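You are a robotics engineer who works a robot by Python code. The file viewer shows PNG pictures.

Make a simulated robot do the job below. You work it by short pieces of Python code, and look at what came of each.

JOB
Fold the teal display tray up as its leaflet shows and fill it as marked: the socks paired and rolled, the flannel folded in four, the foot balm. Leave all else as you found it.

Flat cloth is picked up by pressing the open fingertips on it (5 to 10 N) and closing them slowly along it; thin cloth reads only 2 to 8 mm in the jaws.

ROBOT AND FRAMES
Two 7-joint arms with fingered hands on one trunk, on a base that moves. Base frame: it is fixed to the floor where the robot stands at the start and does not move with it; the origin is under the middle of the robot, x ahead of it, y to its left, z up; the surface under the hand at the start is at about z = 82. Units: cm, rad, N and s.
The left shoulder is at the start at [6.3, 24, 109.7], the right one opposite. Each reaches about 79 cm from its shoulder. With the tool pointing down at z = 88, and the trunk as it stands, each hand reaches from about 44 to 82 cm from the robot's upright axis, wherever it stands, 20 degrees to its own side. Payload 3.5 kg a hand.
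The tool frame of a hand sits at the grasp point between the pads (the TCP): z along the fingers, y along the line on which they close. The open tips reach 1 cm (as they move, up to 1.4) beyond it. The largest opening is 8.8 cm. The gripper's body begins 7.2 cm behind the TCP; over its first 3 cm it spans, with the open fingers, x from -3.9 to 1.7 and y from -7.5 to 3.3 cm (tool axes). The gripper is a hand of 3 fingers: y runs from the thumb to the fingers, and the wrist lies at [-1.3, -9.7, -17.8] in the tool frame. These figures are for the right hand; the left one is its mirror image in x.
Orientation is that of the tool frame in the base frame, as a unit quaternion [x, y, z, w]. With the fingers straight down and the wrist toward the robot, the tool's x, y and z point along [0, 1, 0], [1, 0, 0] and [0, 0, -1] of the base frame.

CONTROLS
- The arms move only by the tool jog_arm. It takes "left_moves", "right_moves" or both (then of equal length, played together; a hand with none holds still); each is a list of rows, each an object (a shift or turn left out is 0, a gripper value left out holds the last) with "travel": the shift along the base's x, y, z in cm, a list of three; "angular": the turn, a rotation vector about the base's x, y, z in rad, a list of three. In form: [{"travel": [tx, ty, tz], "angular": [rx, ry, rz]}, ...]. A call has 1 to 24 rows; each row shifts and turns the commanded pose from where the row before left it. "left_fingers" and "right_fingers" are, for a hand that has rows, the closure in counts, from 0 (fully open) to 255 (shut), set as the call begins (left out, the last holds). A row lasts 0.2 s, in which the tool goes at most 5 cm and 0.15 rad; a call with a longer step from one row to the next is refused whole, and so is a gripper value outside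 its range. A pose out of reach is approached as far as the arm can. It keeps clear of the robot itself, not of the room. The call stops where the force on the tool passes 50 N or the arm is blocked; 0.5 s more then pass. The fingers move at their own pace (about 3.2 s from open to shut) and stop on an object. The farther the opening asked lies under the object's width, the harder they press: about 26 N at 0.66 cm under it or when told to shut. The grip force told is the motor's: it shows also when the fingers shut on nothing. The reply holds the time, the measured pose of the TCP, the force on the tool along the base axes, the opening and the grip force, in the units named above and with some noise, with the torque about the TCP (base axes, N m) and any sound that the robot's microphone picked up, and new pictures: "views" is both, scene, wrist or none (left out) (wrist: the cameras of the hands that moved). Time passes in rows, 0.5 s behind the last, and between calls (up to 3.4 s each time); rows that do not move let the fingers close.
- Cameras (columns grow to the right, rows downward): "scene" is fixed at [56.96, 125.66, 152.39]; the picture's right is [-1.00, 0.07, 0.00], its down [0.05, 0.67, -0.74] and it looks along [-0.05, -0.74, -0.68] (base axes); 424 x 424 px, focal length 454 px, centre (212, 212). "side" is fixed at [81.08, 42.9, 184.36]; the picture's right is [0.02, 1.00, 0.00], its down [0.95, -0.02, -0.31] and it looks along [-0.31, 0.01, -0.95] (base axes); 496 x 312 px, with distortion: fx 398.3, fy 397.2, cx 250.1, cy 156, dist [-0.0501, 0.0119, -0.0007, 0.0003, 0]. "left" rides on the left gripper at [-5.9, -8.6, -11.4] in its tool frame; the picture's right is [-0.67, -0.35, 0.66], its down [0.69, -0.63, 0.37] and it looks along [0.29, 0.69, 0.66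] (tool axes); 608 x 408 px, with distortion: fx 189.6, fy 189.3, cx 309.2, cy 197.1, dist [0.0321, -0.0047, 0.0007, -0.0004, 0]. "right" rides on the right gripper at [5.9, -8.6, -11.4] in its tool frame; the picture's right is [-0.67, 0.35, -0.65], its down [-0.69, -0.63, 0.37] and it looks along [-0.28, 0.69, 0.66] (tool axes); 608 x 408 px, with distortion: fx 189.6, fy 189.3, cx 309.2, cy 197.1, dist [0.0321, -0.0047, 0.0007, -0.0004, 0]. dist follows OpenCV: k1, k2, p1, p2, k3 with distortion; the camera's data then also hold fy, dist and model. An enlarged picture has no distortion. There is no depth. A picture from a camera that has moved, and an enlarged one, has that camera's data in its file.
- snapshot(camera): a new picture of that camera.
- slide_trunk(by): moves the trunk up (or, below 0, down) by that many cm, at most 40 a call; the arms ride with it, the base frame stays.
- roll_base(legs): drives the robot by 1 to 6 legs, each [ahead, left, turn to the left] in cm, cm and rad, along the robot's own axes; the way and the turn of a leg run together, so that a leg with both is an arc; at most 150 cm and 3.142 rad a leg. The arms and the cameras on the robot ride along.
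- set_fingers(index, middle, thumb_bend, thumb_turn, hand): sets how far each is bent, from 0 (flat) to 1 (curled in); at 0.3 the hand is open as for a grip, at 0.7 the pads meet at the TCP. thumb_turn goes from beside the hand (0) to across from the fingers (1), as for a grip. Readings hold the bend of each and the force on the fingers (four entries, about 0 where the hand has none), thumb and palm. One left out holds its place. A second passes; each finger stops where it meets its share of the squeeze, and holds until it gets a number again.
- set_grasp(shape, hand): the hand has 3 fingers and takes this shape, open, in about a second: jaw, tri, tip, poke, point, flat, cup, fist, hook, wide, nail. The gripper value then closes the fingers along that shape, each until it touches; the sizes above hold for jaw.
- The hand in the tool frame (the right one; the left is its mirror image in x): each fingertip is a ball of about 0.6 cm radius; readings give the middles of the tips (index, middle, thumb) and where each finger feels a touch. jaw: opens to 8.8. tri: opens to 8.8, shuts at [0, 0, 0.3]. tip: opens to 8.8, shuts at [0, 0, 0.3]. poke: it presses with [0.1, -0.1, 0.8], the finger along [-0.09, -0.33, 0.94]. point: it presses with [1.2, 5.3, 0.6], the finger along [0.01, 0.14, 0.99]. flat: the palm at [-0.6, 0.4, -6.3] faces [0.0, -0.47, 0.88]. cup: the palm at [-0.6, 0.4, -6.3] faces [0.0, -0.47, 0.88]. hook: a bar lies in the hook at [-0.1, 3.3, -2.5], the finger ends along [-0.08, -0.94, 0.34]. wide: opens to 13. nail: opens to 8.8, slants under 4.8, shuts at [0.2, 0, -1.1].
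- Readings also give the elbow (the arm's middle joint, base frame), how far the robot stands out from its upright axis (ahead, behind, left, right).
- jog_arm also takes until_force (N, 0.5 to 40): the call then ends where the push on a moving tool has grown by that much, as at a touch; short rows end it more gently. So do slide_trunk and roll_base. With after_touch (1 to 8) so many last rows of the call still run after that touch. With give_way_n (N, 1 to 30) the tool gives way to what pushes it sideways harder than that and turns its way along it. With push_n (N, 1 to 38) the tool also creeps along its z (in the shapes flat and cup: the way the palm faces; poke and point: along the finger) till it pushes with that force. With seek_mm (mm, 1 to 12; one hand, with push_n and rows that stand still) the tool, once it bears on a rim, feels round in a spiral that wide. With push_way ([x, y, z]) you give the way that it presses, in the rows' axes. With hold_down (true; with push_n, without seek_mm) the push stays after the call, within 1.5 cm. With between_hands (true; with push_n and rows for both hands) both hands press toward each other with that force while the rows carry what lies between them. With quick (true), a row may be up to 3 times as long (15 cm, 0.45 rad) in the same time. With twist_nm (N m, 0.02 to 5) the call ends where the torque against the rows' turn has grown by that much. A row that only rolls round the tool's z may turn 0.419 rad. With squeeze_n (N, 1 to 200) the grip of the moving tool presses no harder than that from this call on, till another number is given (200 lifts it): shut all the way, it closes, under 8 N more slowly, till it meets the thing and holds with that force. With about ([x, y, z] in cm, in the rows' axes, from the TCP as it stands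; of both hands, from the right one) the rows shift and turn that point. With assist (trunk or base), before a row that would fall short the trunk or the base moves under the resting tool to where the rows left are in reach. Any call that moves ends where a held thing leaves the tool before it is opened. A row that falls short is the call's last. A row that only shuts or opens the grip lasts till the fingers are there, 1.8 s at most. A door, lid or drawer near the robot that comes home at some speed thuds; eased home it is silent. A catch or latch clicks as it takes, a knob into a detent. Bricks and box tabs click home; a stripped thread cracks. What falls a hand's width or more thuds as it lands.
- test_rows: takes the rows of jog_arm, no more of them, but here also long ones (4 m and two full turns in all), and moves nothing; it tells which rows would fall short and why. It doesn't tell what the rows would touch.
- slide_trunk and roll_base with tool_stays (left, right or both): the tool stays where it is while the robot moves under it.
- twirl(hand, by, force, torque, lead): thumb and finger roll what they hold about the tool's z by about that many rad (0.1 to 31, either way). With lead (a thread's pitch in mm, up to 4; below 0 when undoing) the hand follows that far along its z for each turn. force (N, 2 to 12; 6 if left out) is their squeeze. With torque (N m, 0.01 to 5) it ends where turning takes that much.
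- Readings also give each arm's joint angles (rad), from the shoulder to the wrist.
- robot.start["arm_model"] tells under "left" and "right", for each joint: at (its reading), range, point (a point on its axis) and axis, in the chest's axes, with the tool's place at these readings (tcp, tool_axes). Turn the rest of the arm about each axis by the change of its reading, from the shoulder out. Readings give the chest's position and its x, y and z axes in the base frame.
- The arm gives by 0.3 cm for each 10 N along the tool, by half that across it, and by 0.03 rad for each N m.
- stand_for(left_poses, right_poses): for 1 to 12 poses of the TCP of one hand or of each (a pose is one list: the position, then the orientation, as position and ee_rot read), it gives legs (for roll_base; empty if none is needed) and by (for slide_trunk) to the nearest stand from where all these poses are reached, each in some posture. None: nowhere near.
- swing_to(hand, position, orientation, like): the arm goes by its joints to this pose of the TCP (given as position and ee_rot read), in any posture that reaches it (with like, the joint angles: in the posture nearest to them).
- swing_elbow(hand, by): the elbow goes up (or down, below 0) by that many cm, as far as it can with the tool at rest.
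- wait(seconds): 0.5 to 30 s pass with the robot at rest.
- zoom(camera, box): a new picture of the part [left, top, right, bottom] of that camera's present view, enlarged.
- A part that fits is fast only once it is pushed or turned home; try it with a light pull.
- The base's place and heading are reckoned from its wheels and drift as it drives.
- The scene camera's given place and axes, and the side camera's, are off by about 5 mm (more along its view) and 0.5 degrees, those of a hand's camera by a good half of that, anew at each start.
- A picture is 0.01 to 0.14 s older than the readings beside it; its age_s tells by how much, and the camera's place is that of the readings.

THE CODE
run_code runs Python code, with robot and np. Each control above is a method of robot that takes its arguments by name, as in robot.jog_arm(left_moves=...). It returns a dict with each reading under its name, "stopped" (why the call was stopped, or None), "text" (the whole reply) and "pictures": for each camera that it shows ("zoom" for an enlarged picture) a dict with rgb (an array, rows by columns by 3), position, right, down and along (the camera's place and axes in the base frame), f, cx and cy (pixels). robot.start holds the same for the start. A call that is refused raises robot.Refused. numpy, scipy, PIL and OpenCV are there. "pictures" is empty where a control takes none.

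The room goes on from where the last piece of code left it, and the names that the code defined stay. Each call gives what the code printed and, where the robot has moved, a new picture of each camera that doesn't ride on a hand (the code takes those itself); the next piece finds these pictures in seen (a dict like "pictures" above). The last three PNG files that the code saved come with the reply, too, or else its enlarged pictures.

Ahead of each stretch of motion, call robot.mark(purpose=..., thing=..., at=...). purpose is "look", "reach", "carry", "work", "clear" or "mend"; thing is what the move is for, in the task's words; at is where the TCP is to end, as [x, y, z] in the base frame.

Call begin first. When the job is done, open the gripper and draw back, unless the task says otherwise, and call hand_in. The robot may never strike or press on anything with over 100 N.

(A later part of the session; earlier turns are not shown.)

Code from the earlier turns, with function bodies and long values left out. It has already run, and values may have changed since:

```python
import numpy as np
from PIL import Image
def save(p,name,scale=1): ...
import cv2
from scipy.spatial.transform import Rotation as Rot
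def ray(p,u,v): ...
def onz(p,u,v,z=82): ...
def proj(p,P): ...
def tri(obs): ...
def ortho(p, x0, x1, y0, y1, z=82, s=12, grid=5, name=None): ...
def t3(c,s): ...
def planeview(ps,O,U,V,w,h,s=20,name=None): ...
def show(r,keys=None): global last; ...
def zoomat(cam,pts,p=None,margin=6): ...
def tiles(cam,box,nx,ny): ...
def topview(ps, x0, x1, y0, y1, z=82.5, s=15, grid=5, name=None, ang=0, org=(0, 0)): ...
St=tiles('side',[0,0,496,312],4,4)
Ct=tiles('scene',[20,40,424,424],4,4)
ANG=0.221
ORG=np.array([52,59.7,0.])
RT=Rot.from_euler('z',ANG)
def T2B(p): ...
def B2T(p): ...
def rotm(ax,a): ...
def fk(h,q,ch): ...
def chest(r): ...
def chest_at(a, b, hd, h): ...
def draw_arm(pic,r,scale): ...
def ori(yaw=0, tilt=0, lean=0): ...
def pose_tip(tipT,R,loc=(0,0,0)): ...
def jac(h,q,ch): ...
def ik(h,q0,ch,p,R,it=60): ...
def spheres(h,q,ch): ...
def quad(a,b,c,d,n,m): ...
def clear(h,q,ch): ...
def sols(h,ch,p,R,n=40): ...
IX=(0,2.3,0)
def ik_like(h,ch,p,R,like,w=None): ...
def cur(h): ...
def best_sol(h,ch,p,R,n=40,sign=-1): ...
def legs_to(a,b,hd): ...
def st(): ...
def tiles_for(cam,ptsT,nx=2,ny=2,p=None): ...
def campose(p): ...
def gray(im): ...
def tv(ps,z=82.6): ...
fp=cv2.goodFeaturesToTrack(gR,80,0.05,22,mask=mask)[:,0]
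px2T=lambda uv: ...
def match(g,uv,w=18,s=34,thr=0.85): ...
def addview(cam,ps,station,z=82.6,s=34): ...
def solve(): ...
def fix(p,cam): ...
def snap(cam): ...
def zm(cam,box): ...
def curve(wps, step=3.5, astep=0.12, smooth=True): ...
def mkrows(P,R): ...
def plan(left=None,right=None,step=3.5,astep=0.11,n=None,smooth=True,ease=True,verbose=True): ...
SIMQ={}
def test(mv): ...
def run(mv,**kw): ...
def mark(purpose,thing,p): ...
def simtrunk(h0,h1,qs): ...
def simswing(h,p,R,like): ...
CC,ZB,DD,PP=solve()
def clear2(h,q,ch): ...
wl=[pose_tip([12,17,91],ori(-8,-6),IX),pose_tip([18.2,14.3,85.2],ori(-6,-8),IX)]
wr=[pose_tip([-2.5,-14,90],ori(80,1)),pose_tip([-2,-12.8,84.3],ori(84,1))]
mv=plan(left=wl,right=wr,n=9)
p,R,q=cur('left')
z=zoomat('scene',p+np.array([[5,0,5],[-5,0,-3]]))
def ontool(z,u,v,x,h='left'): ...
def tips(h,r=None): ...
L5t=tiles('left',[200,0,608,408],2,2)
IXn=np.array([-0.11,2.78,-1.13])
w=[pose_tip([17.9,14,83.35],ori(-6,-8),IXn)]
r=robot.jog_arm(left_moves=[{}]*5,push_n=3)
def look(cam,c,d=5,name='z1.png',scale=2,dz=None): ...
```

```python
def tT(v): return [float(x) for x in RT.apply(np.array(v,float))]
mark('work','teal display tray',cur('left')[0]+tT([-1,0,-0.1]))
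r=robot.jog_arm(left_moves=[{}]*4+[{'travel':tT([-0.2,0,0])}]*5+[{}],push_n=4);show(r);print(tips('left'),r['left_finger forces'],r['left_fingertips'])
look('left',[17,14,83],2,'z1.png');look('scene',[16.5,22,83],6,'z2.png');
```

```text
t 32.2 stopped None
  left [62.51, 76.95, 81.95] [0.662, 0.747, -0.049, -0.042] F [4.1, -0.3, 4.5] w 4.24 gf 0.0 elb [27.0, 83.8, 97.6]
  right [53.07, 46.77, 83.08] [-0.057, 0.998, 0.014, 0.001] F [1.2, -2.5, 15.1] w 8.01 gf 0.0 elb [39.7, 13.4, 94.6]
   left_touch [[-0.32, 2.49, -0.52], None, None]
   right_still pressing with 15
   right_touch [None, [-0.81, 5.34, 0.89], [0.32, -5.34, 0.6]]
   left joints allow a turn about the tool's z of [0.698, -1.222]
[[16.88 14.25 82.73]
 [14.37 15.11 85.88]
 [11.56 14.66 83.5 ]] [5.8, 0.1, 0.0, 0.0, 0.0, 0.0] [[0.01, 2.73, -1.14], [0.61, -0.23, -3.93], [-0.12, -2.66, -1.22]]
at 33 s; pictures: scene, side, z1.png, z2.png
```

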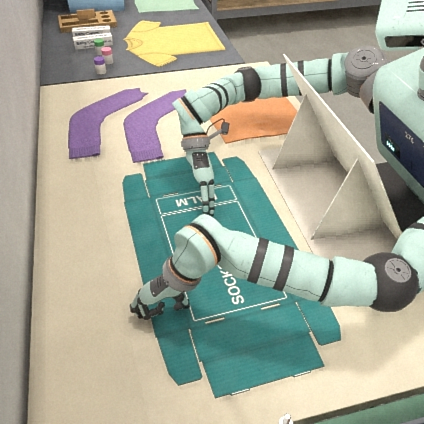

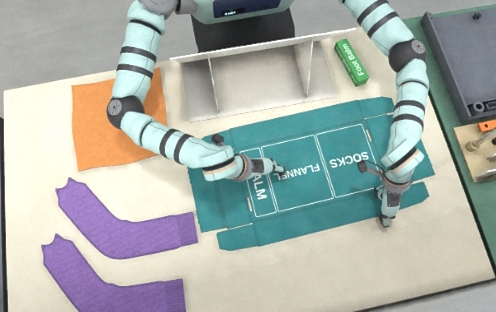

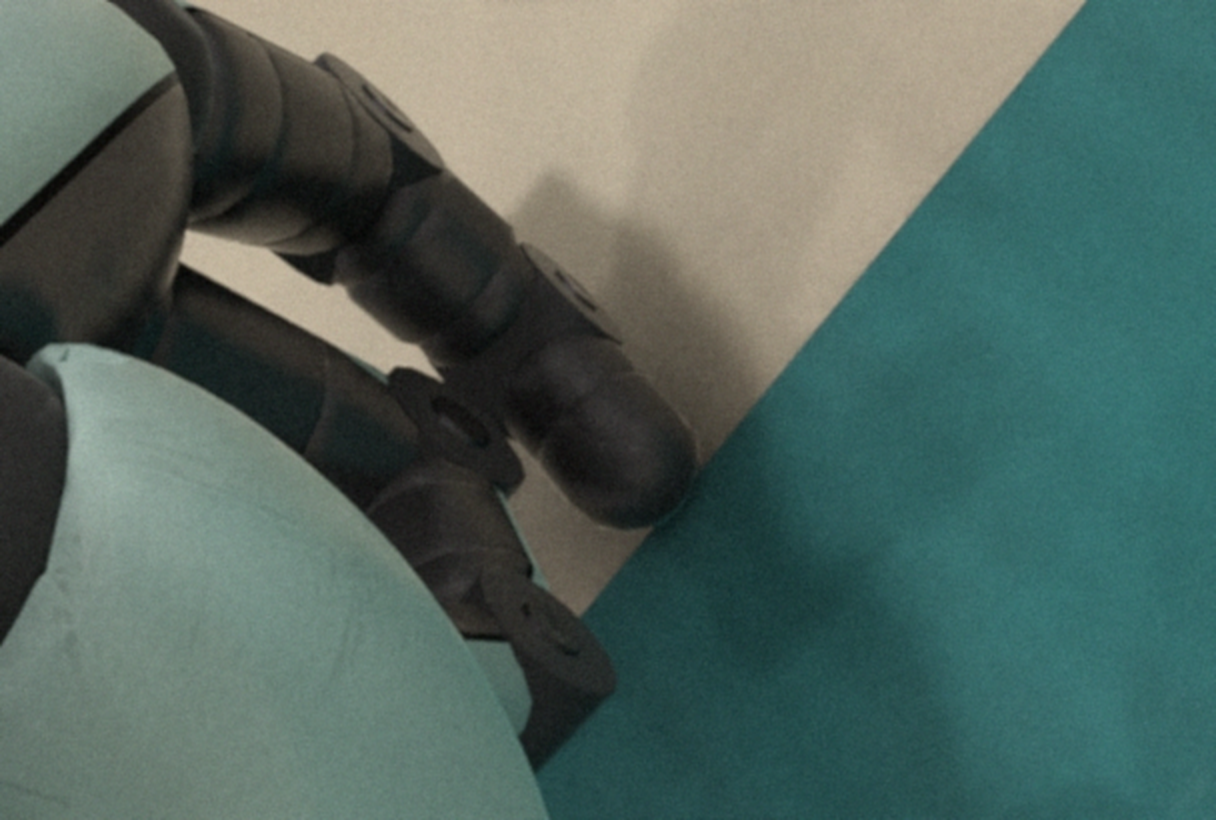

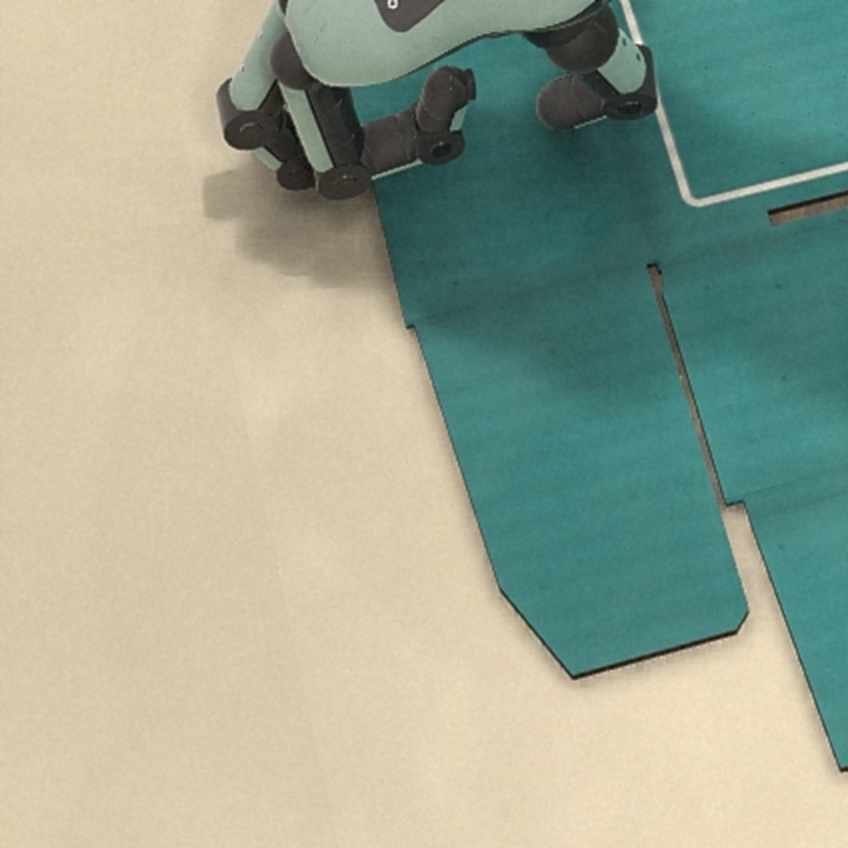

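```python
def blank_pose(ps,z=82.33,s=34):
    # rigid fit of the print against its first place (tray frame)
    m=match(gray(tv(ps,z)),fp,s=s,thr=0.8);ids=list(m)
    if len(ids)<3: return None
    A=B2T(np.c_[PP[ids],np.zeros(len(ids))])[:,:2];Bq=px2T(np.array([m[i] for i in ids]))
    a0,b0=A.mean(0),Bq.mean(0);H=(A-a0).T@(Bq-b0);th=np.arctan2(H[0,1]-H[1,0],H[0,0]+H[1,1]);Rm=np.array([[np.cos(th),-np.sin(th)],[np.sin(th),np.cos(th)]])
    t=b0-Rm@a0;return t,np.degrees(th),len(ids),np.abs(A@Rm.T+t-Bq).max()
print(blank_pose(tiles('side',[230,110,400,230],2,2)))
mark('work','teal display tray',cur('left')[0]+tT([-0.3,0,1.2]))
r=robot.jog_arm(left_moves=[{'travel':tT([-0.05,0,0.25])}]*5);show(r);print(tips('left'),r['left_finger forces'],r['left_fingertips'])
look('left',[17,14,84],2,'z1.png');look('scene',[14.5,22,83],6,'z2.png');
```

```text
(array([0.01, 0.02]), np.float64(-0.019122004473269272), 36, np.float64(0.031282471384198374))
t 37.5 stopped None
  left [62.14, 76.91, 82.9] [0.662, 0.747, -0.051, -0.044] F [0.9, 0.5, -2.3] w 4.24 gf 0.0 elb [26.9, 84.1, 98.0]
  right [53.06, 46.81, 83.08] [-0.058, 0.998, 0.013, 0.001] F [1.2, -2.1, 14.7] w 7.85 gf 0.1 elb [39.7, 13.4, 94.6]
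   right_still pressing with 15
   right_touch [None, [-0.79, 5.28, 0.94], [0.24, -5.31, 0.62]]
   left joints allow a turn about the tool's z of [0.873, -1.222]
[[16.51 14.29 83.66]
 [14.03 15.15 86.82]
 [11.19 14.7  84.47]] [0.0, 0.1, 0.0, 0.1, 0.1, 0.0] [[0.01, 2.73, -1.14], [0.61, -0.23, -3.93], [-0.12, -2.66, -1.22]]
at 39 s; pictures: scene, side, z1.png, z2.png
```

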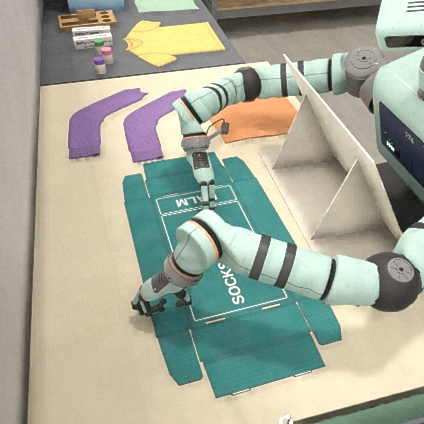

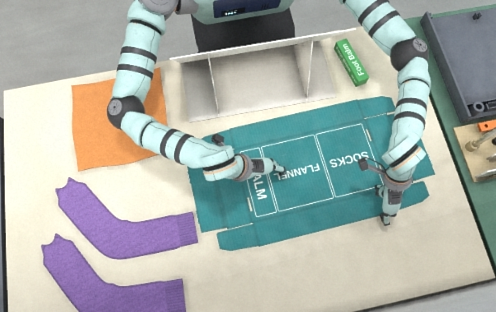

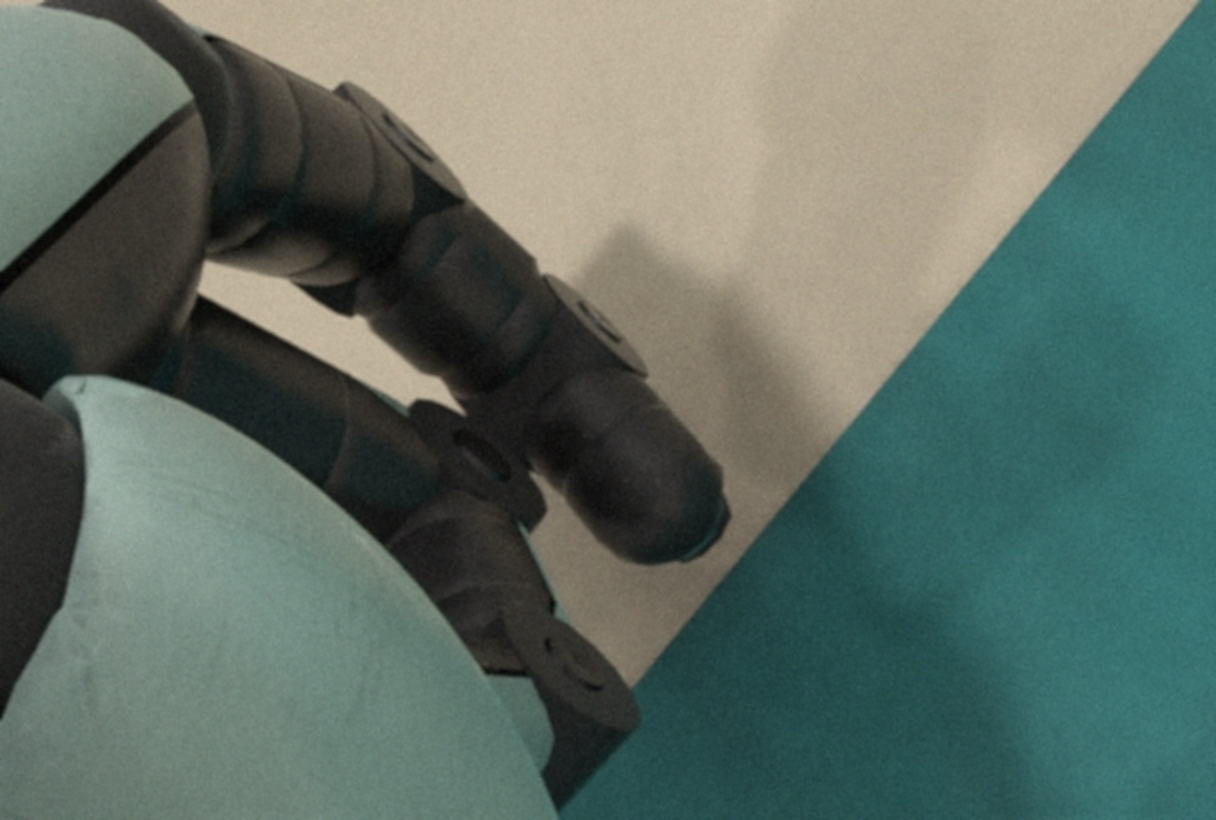

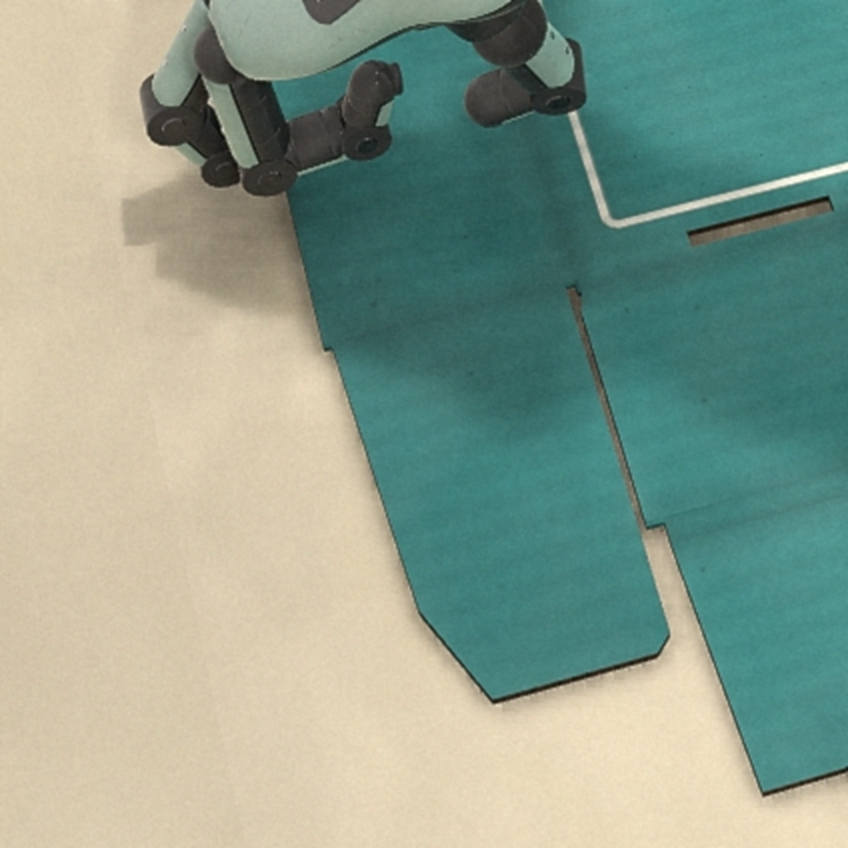

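```python
print(blank_pose(tiles('side',[230,110,400,230],2,2)))
R5=snap('right');save(R5,'r.png',2)
z=look('scene',[12,28.5,82.2],1.6,'z1.png');zs=z
p,R,q=cur('left');tipL=p+R@np.array(last['left_fingertips'][0])
zt=zoomat('left',tipL+1.0*np.array([[i,j,k] for i in(-1,1) for j in(-1,1) for k in(-1,1)]),margin=0)
im=cv2.resize(zt['rgb'],None,fx=2,fy=2,interpolation=cv2.INTER_CUBIC);im=(255*(im/255.)**0.6).astype(np.uint8)
c=(proj(zt,tipL)[0]+.5)*2;rr=0.6*zt['f']/np.linalg.norm(tipL-zt['position'])*2
cv2.circle(im,(int(c[0]),int(c[1])),int(rr),(255,0,0),1);Image.fromarray(im).save('z2.png')
print(zs['f'],np.linalg.norm(T2B([12,28.5,82.2])-zs['position']))
```

```text
(array([-0.04,  0.05]), np.float64(0.10077697719076195), 35, np.float64(0.04552635908983438))
5916.9 78.88133756668007
at 43 s; pictures: r.png, z1.png, z2.png
```

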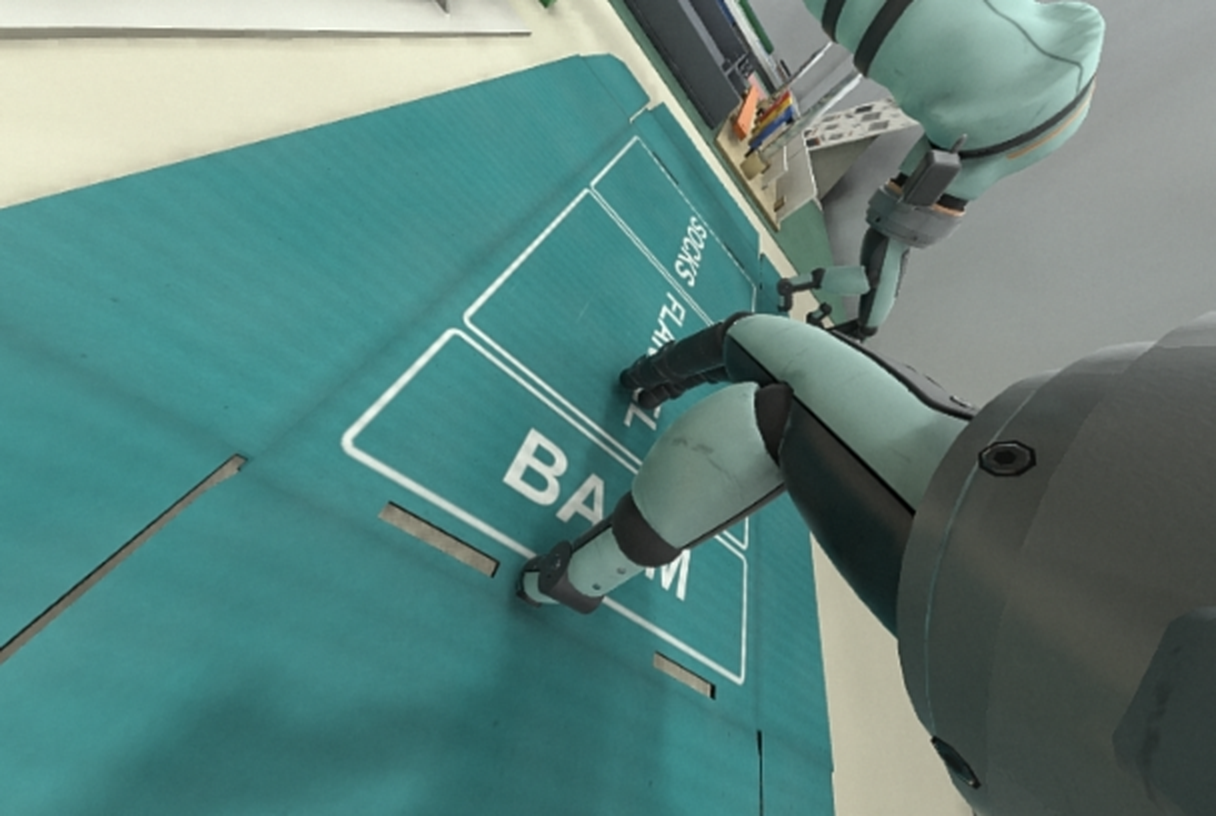

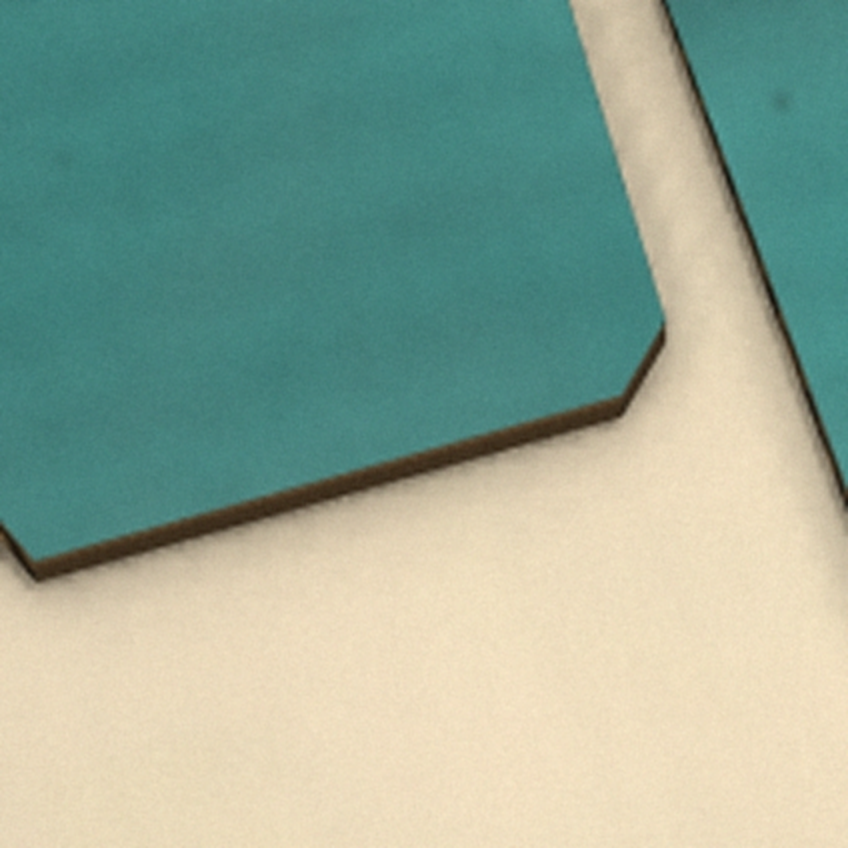

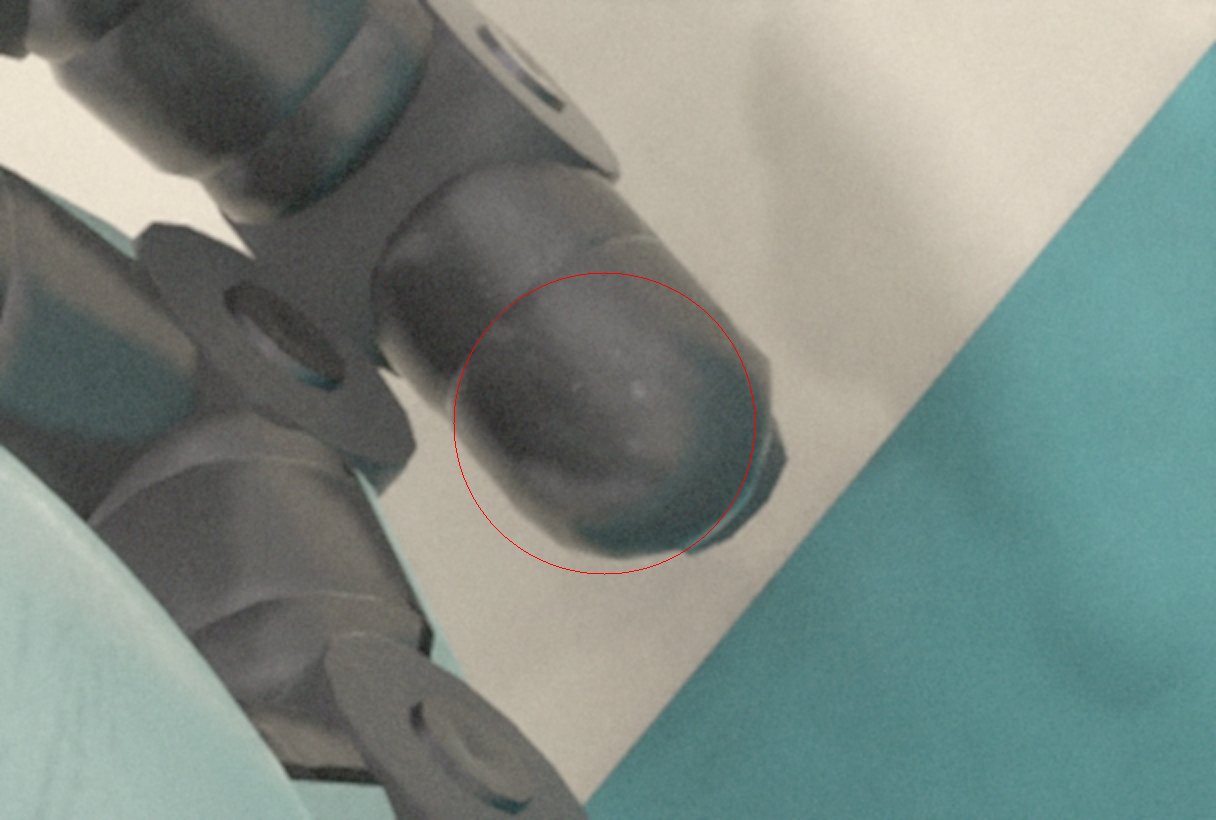

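```python
IXn=np.array([0.0,2.73,-1.14])
mark('work','teal display tray',cur('right')[0])
r=robot.jog_arm(right_moves=[{}]*4,push_n=26,hold_down=True);show(r)
w=[pose_tip([17.3,14,83.3],ori(-3,-13),IXn),pose_tip([17.45,14,82.78],ori(-2,-16),IXn)]
mv=plan(left=w,n=4);test(mv)
mark('mend','teal display tray',w[-1][0])
r=run(mv);print(tips('left'),r['left_finger forces'])
r=robot.jog_arm(left_moves=[{}]*4+[{'travel':tT([-0.15,0,0])}]*5+[{}]*2,push_n=3);show(r);print(tips('left'),r['left_finger forces'],r['left_fingertips'])
look('left',[17,14,83],1.5,'z1.png');print(blank_pose(tiles('side',[230,110,400,230],2,2)))
```

```text
t 44.0 stopped None
  left [62.03, 76.94, 82.92] [0.662, 0.747, -0.051, -0.044] F [1.2, 0.1, -2.2] w 4.24 gf 0.1 elb [26.9, 84.0, 98.0]
  right [53.04, 46.88, 83.1] [-0.057, 0.998, 0.015, 0.003] F [0.4, -1.7, 27.4] w 7.98 gf 0.0 elb [39.7, 13.4, 94.5]
   left_mean force [0.99, 0.31, -2.12]
   right_mean force [1.06, -1.18, 23.45]
   right_still pressing with 26
   right_touch [None, [-0.81, 5.21, 1.02], [0.29, -5.35, 0.53]]
   right joints allow a turn about the tool's z of [2.967, -1.222]
 sim left 4 rows; worst (2.2, 'upper', 'stand', 4) margin 0.68 err 0.00 q [ 1.7   0.69 -0.92  0.72  1.64 -1.63  0.85] elb [-17.39  23.54  99.52]
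 test: every row is in reach
left fingertips at the last pose, as now bent (base frame): [[66.1, 77.2, 82.8], [63.9, 77.5, 86.4
t 45.3 stopped None
  left [63.18, 76.66, 82.46] [0.633, 0.761, -0.106, -0.09] F [-0.2, 0.3, 0.1] w 4.24 gf 0.2 elb [29.91, 79.1, 99.4]
  right [53.03, 46.84, 83.09] [-0.057, 0.998, 0.014, 0.003] F [1.0, -2.0, 26.9] w 7.88 gf 0.1 elb [39.7, 13.4, 94.5]
   right_still pressing with 26
   right_touch [None, [-0.79, 5.18, 0.89], [0.28, -5.36, 0.64]]
   left joints allow a turn about the tool's z of [0.349, -0.698]
 robot T [-60.92  -5.28] -0.036 trunk [-10.0, 35.5]
  left T [14.63 14.1  82.46] q [ 1.7   0.69 -0.91  0.72  1.64 -1.63  0.84] elbT [-17.3   23.77  99.4 ] (2.2, 'upper', 'stand')
  right T [ -1.81 -12.77  83.09] q [ 1.47  0.8  -0.82  1.49  2.11 -1.49 -0.18] elbT [-22.15 -42.48  94.5 ] (3.2, 'upper', 'stand')
[[17.56 13.99 82.8 ]
 [15.51 14.66 86.3 ]
 [12.4  14.06 84.37]] [0.0, 0.0, 0.0, 0.0, 0.0, 0.0]
t 47.7 stopped None
  left [62.46, 76.43, 82.35] [0.634, 0.761, -0.103, -0.089] F [4.6, 0.5, 2.2] w 4.24 gf 0.1 elb [29.2, 80.3, 98.9]
  right [53.04, 46.84, 83.08] [-0.058, 0.998, 0.014, 0.003] F [1.3, -3.1, 27.0] w 7.85 gf 0.0 elb [39.7, 13.5, 94.5]
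   left_mean force [4.63, 0.52, 2.61]
   left_touch [[-0.18, 2.58, -0.55], None, None]
   right_mean force [1.07, -2.85, 24.94]
   right_still pressing with 26
   right_touch [None, [-0.81, 5.17, 0.89], [0.27, -5.25, 0.67]]
   left joints allow a turn about the tool's z of [0.524, -0.698]
[[16.7  13.92 82.63]
 [14.73 14.59 86.2 ]
 [11.64 13.99 84.24]] [3.9, 0.1, 0.0, 0.0, 0.2, 0.0] [[0.0, 2.65, -1.03], [0.61, -0.23, -3.93], [-0.12, -2.66, -1.22]]
(array([-0.04,  0.05]), np.float64(0.10993632334594845), 36, np.float64(0.03716334404772059))
at 49 s; pictures: scene, side, z1.png
```

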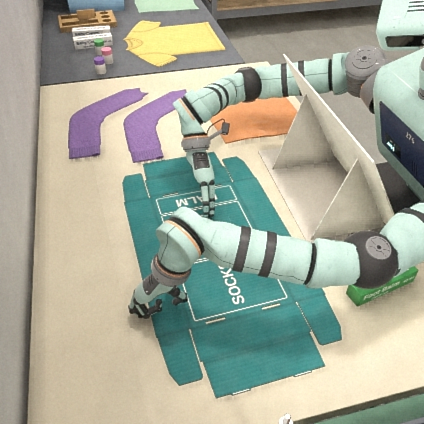

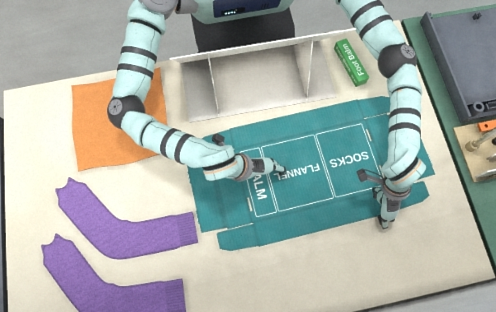

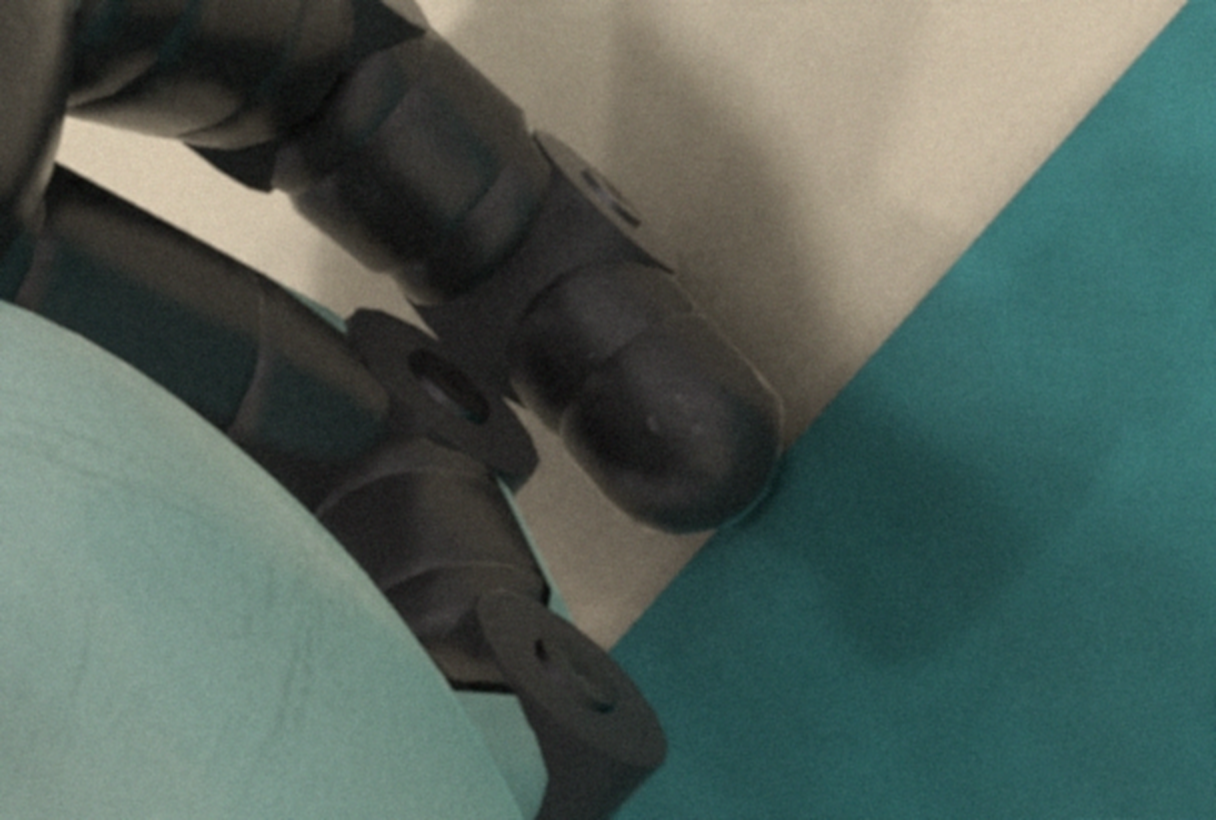

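```python
def arc_rows(c,rad,a0,a1,n,u):
    # steps along an arc in the plane of u (outward, tray frame) and z
    t=np.radians(np.linspace(a0,a1,n+1));P=rad*(np.cos(t)[:,None]*np.array(u,float)+np.sin(t)[:,None]*np.array([0,0,1.]))
    return [{'travel':tT(d)} for d in np.diff(P,axis=0)]
mark('work','teal display tray',cur('left')[0]+tT([-0.5,0,1.8]))
rows=[{}]*4+arc_rows(None,6.45,3,19,9,[1,0,0])
r=robot.jog_arm(left_moves=rows,push_n=9,push_way=tT([-0.99,0,-0.1]));show(r);print(tips('left'),r['left_finger forces'],r['left_fingertips'])
look('left',[16.5,14,84.5],2,'z1.png');look('scene',[14.5,22,83],6,'z2.png');print(blank_pose(tiles('side',[230,110,400,230],2,2)))
```

```text
t 52.2 stopped None
  left [61.46, 76.27, 83.93] [0.634, 0.761, -0.104, -0.09] F [1.8, -0.9, -2.6] w 4.13 gf 0.0 elb [28.7, 81.4, 99.4]
  right [53.0, 46.85, 83.06] [-0.061, 0.998, 0.013, 0.002] F [-0.6, -3.4, 26.0] w 7.8 gf 0.0 elb [39.7, 13.5, 94.5]
   right_still pressing with 26
   right_touch [None, [-0.76, 5.36, 0.87], [0.36, -5.4, 0.64]]
   left joints allow a turn about the tool's z of [0.698, -0.873]
[[15.65 13.78 84.23]
 [13.73 14.65 87.78]
 [10.63 14.05 85.83]] [0.0, 0.0, 0.0, 0.0, 0.1, 0.0] [[-0.2, 2.61, -1.05], [0.61, -0.23, -3.93], [-0.12, -2.66, -1.22]]
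(array([-0.18,  0.11]), np.float64(0.5134992565373013), 35, np.float64(0.024821088975635952))
at 54 s; pictures: scene, side, z1.png, z2.png
```

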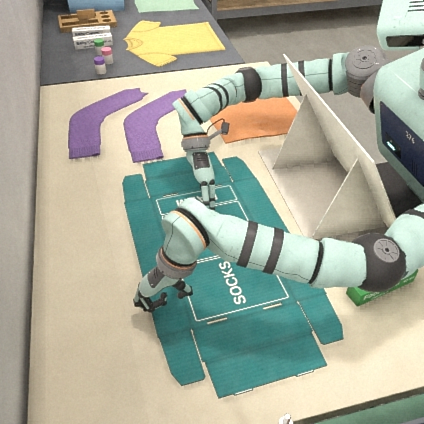

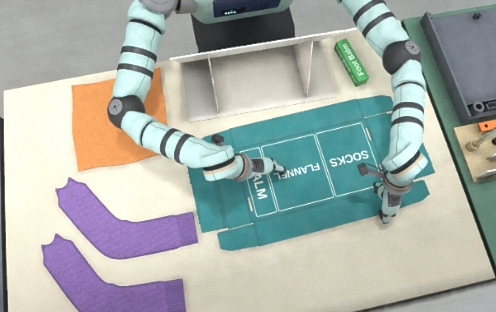

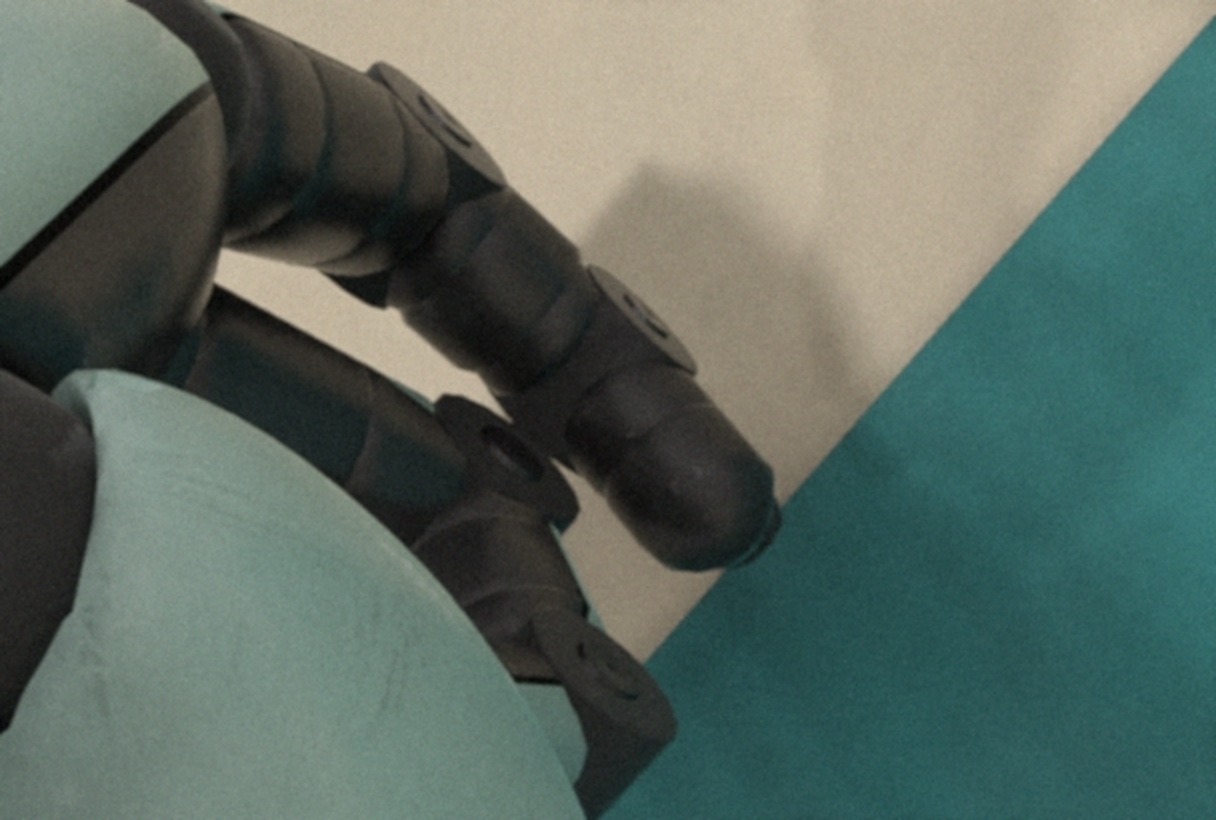

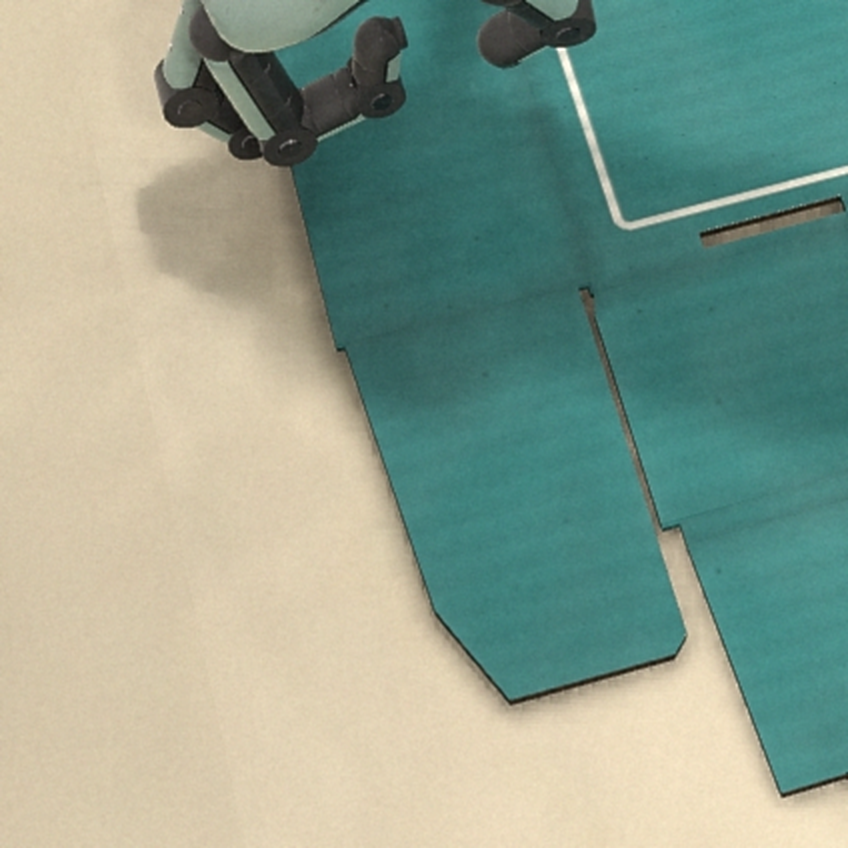

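```python
Ct2=tiles('scene',[110,160,260,400],2,3);St2=tiles('side',[190,150,450,270],3,2)
Ctf=[fix(p,'scene') for p in Ct];Stf=[fix(p,'side') for p in St]
a=topview(Ctf,5,20,15,35,z=82.33,s=35,grid=1,ang=ANG,org=ORG);b=topview(Ct2,5,20,15,35,z=82.33,s=35,grid=1,ang=ANG,org=ORG)
c=topview(Stf,5,20,15,35,z=82.33,s=35,grid=1,ang=ANG,org=ORG);d=topview(St2,5,20,15,35,z=82.33,s=35,grid=1,ang=ANG,org=ORG)
Image.fromarray(np.vstack([np.hstack([a,b]),np.hstack([c,d])])).save('o1.png')
a=topview(Ctf,5,20,-35,-15,z=82.33,s=35,grid=1,ang=ANG,org=ORG);b=topview(Ct2,5,20,-35,-15,z=82.33,s=35,grid=1,ang=ANG,org=ORG)
c=topview(Stf,5,20,-35,-15,z=82.33,s=35,grid=1,ang=ANG,org=ORG);d=topview(St2,5,20,-35,-15,z=82.33,s=35,grid=1,ang=ANG,org=ORG)
Image.fromarray(np.vstack([np.hstack([a,b]),np.hstack([c,d])])).save('o2.png')
look('right',[13,-25,83],4,'z1.png');
```

```text
at 59 s; pictures: o1.png, o2.png, z1.png
```

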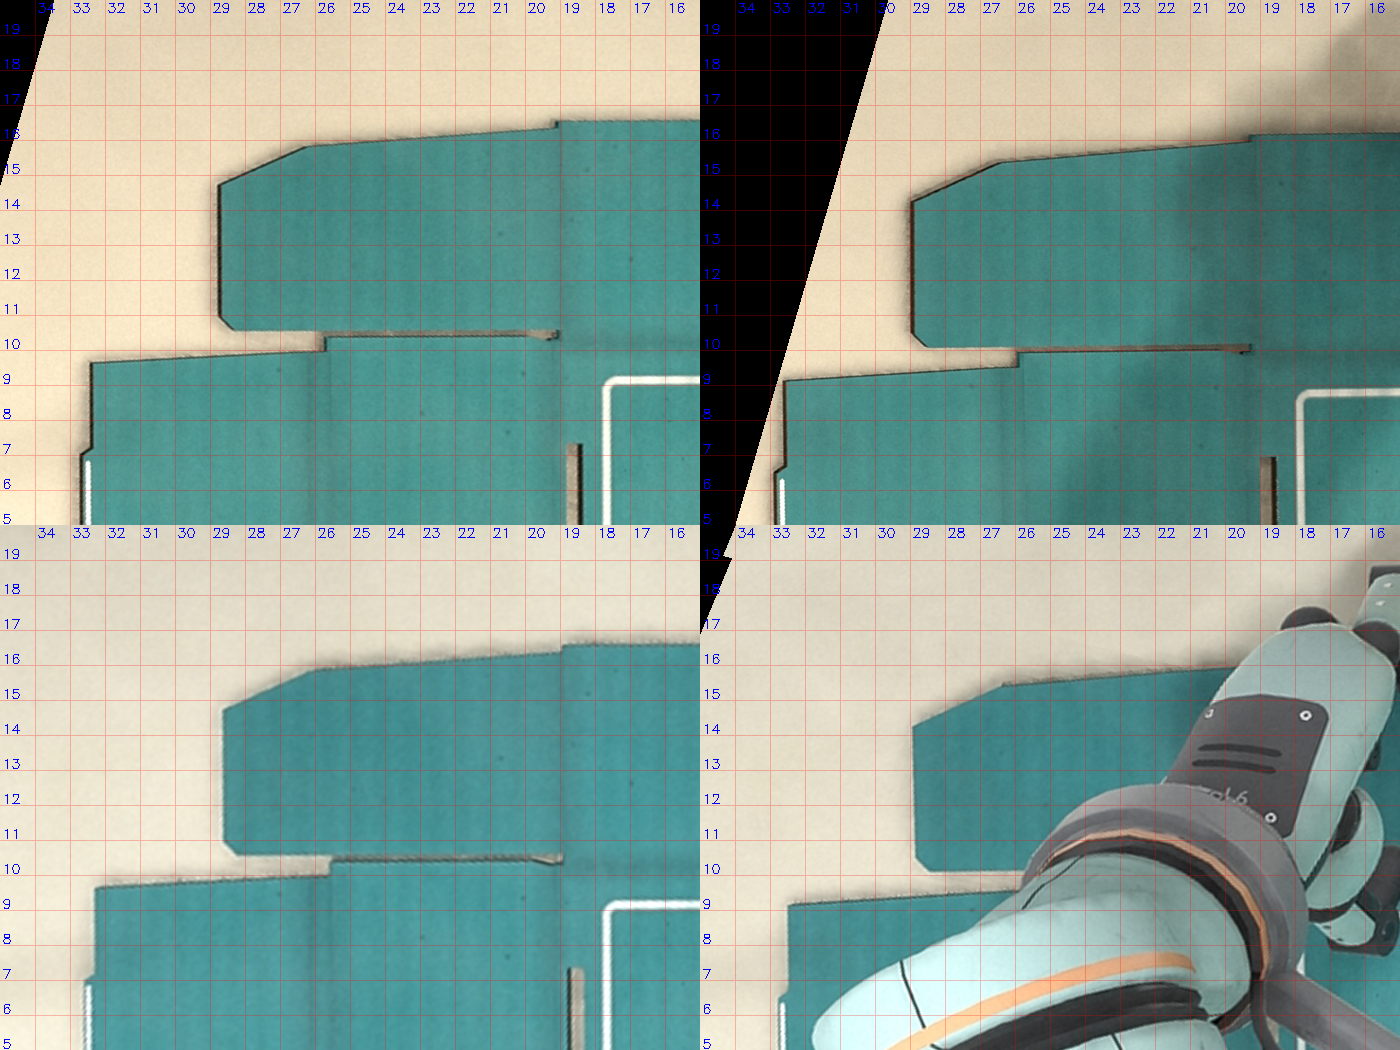

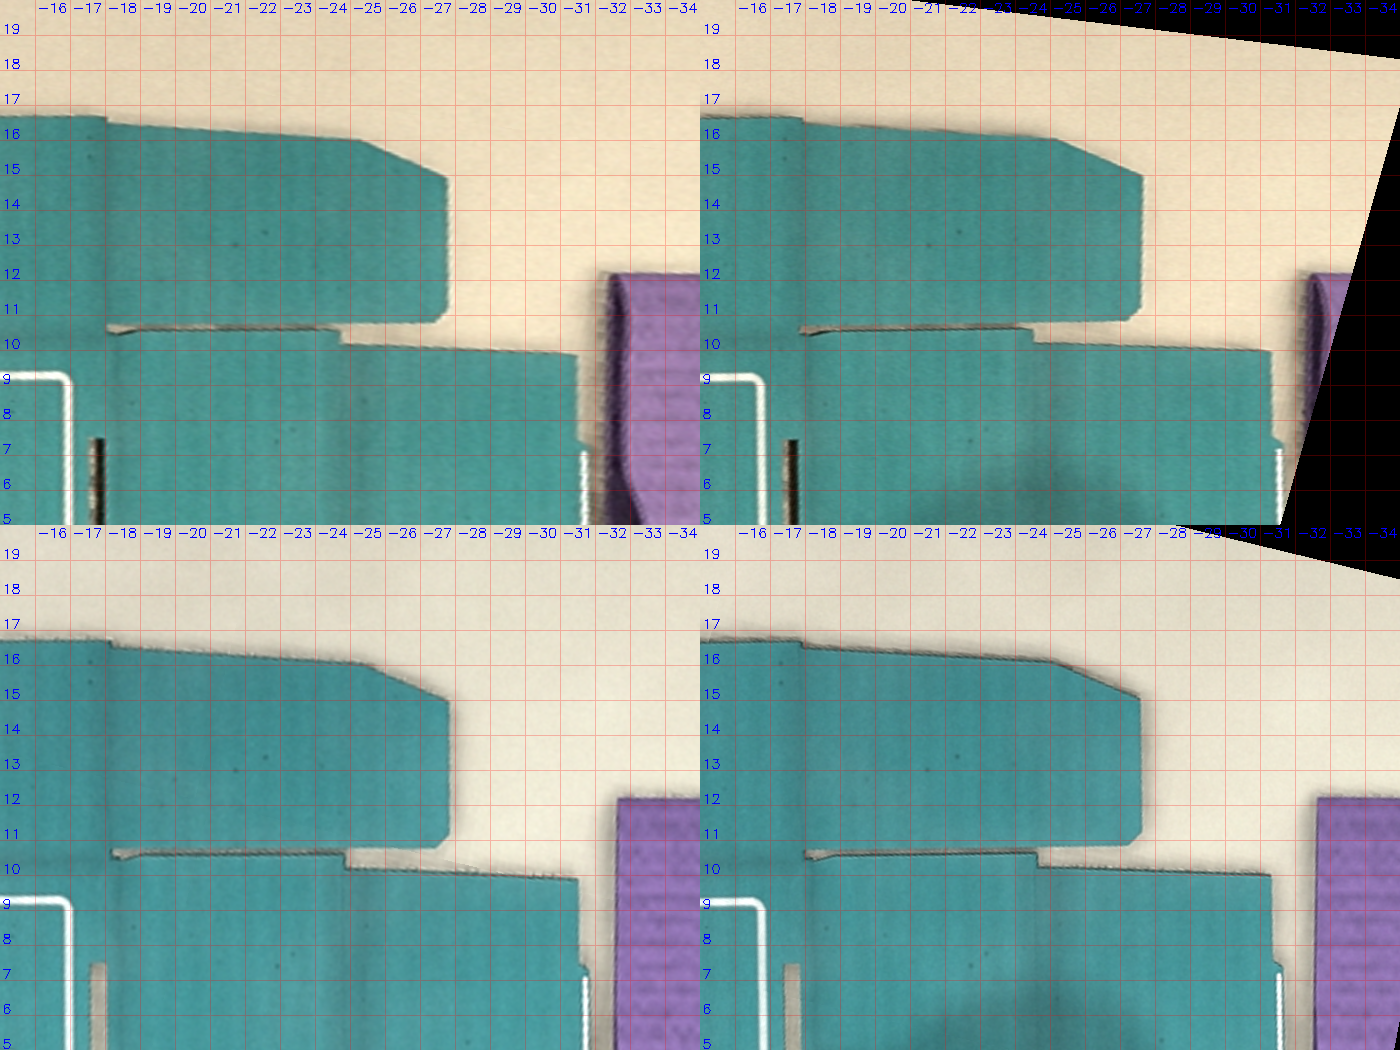

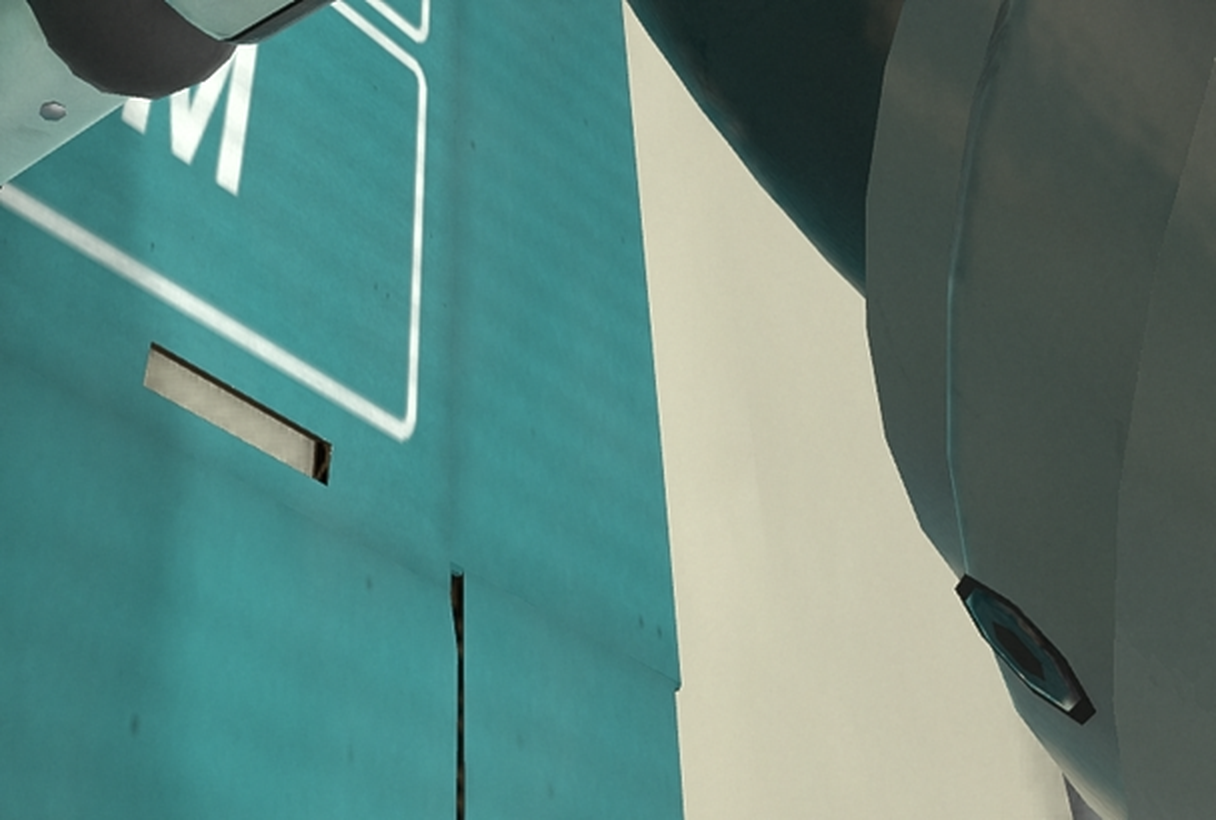

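```python
R6t=tiles('right',[300,100,460,408],1,3)
a=topview([R5],5,20,-28,-10,z=82.33,s=40,grid=1,ang=ANG,org=ORG);b=topview(R6t,5,20,-28,-10,z=82.33,s=40,grid=1,ang=ANG,org=ORG)
Image.fromarray(np.hstack([a,b])).save('o1.png');print(B2T(R6t[0]['position']))
L6t=tiles('left',[200,0,608,408],2,2);print(B2T(L6t[0]['position']))
topview(L6t,5,22,0,30,z=82.33,s=40,grid=1,ang=ANG,org=ORG,name='o2.png');
```

```text
[ -8.3  -21.06  94.16]
[ 7.13  8.3  97.46]
at 62 s; pictures: o1.png, o2.png
```

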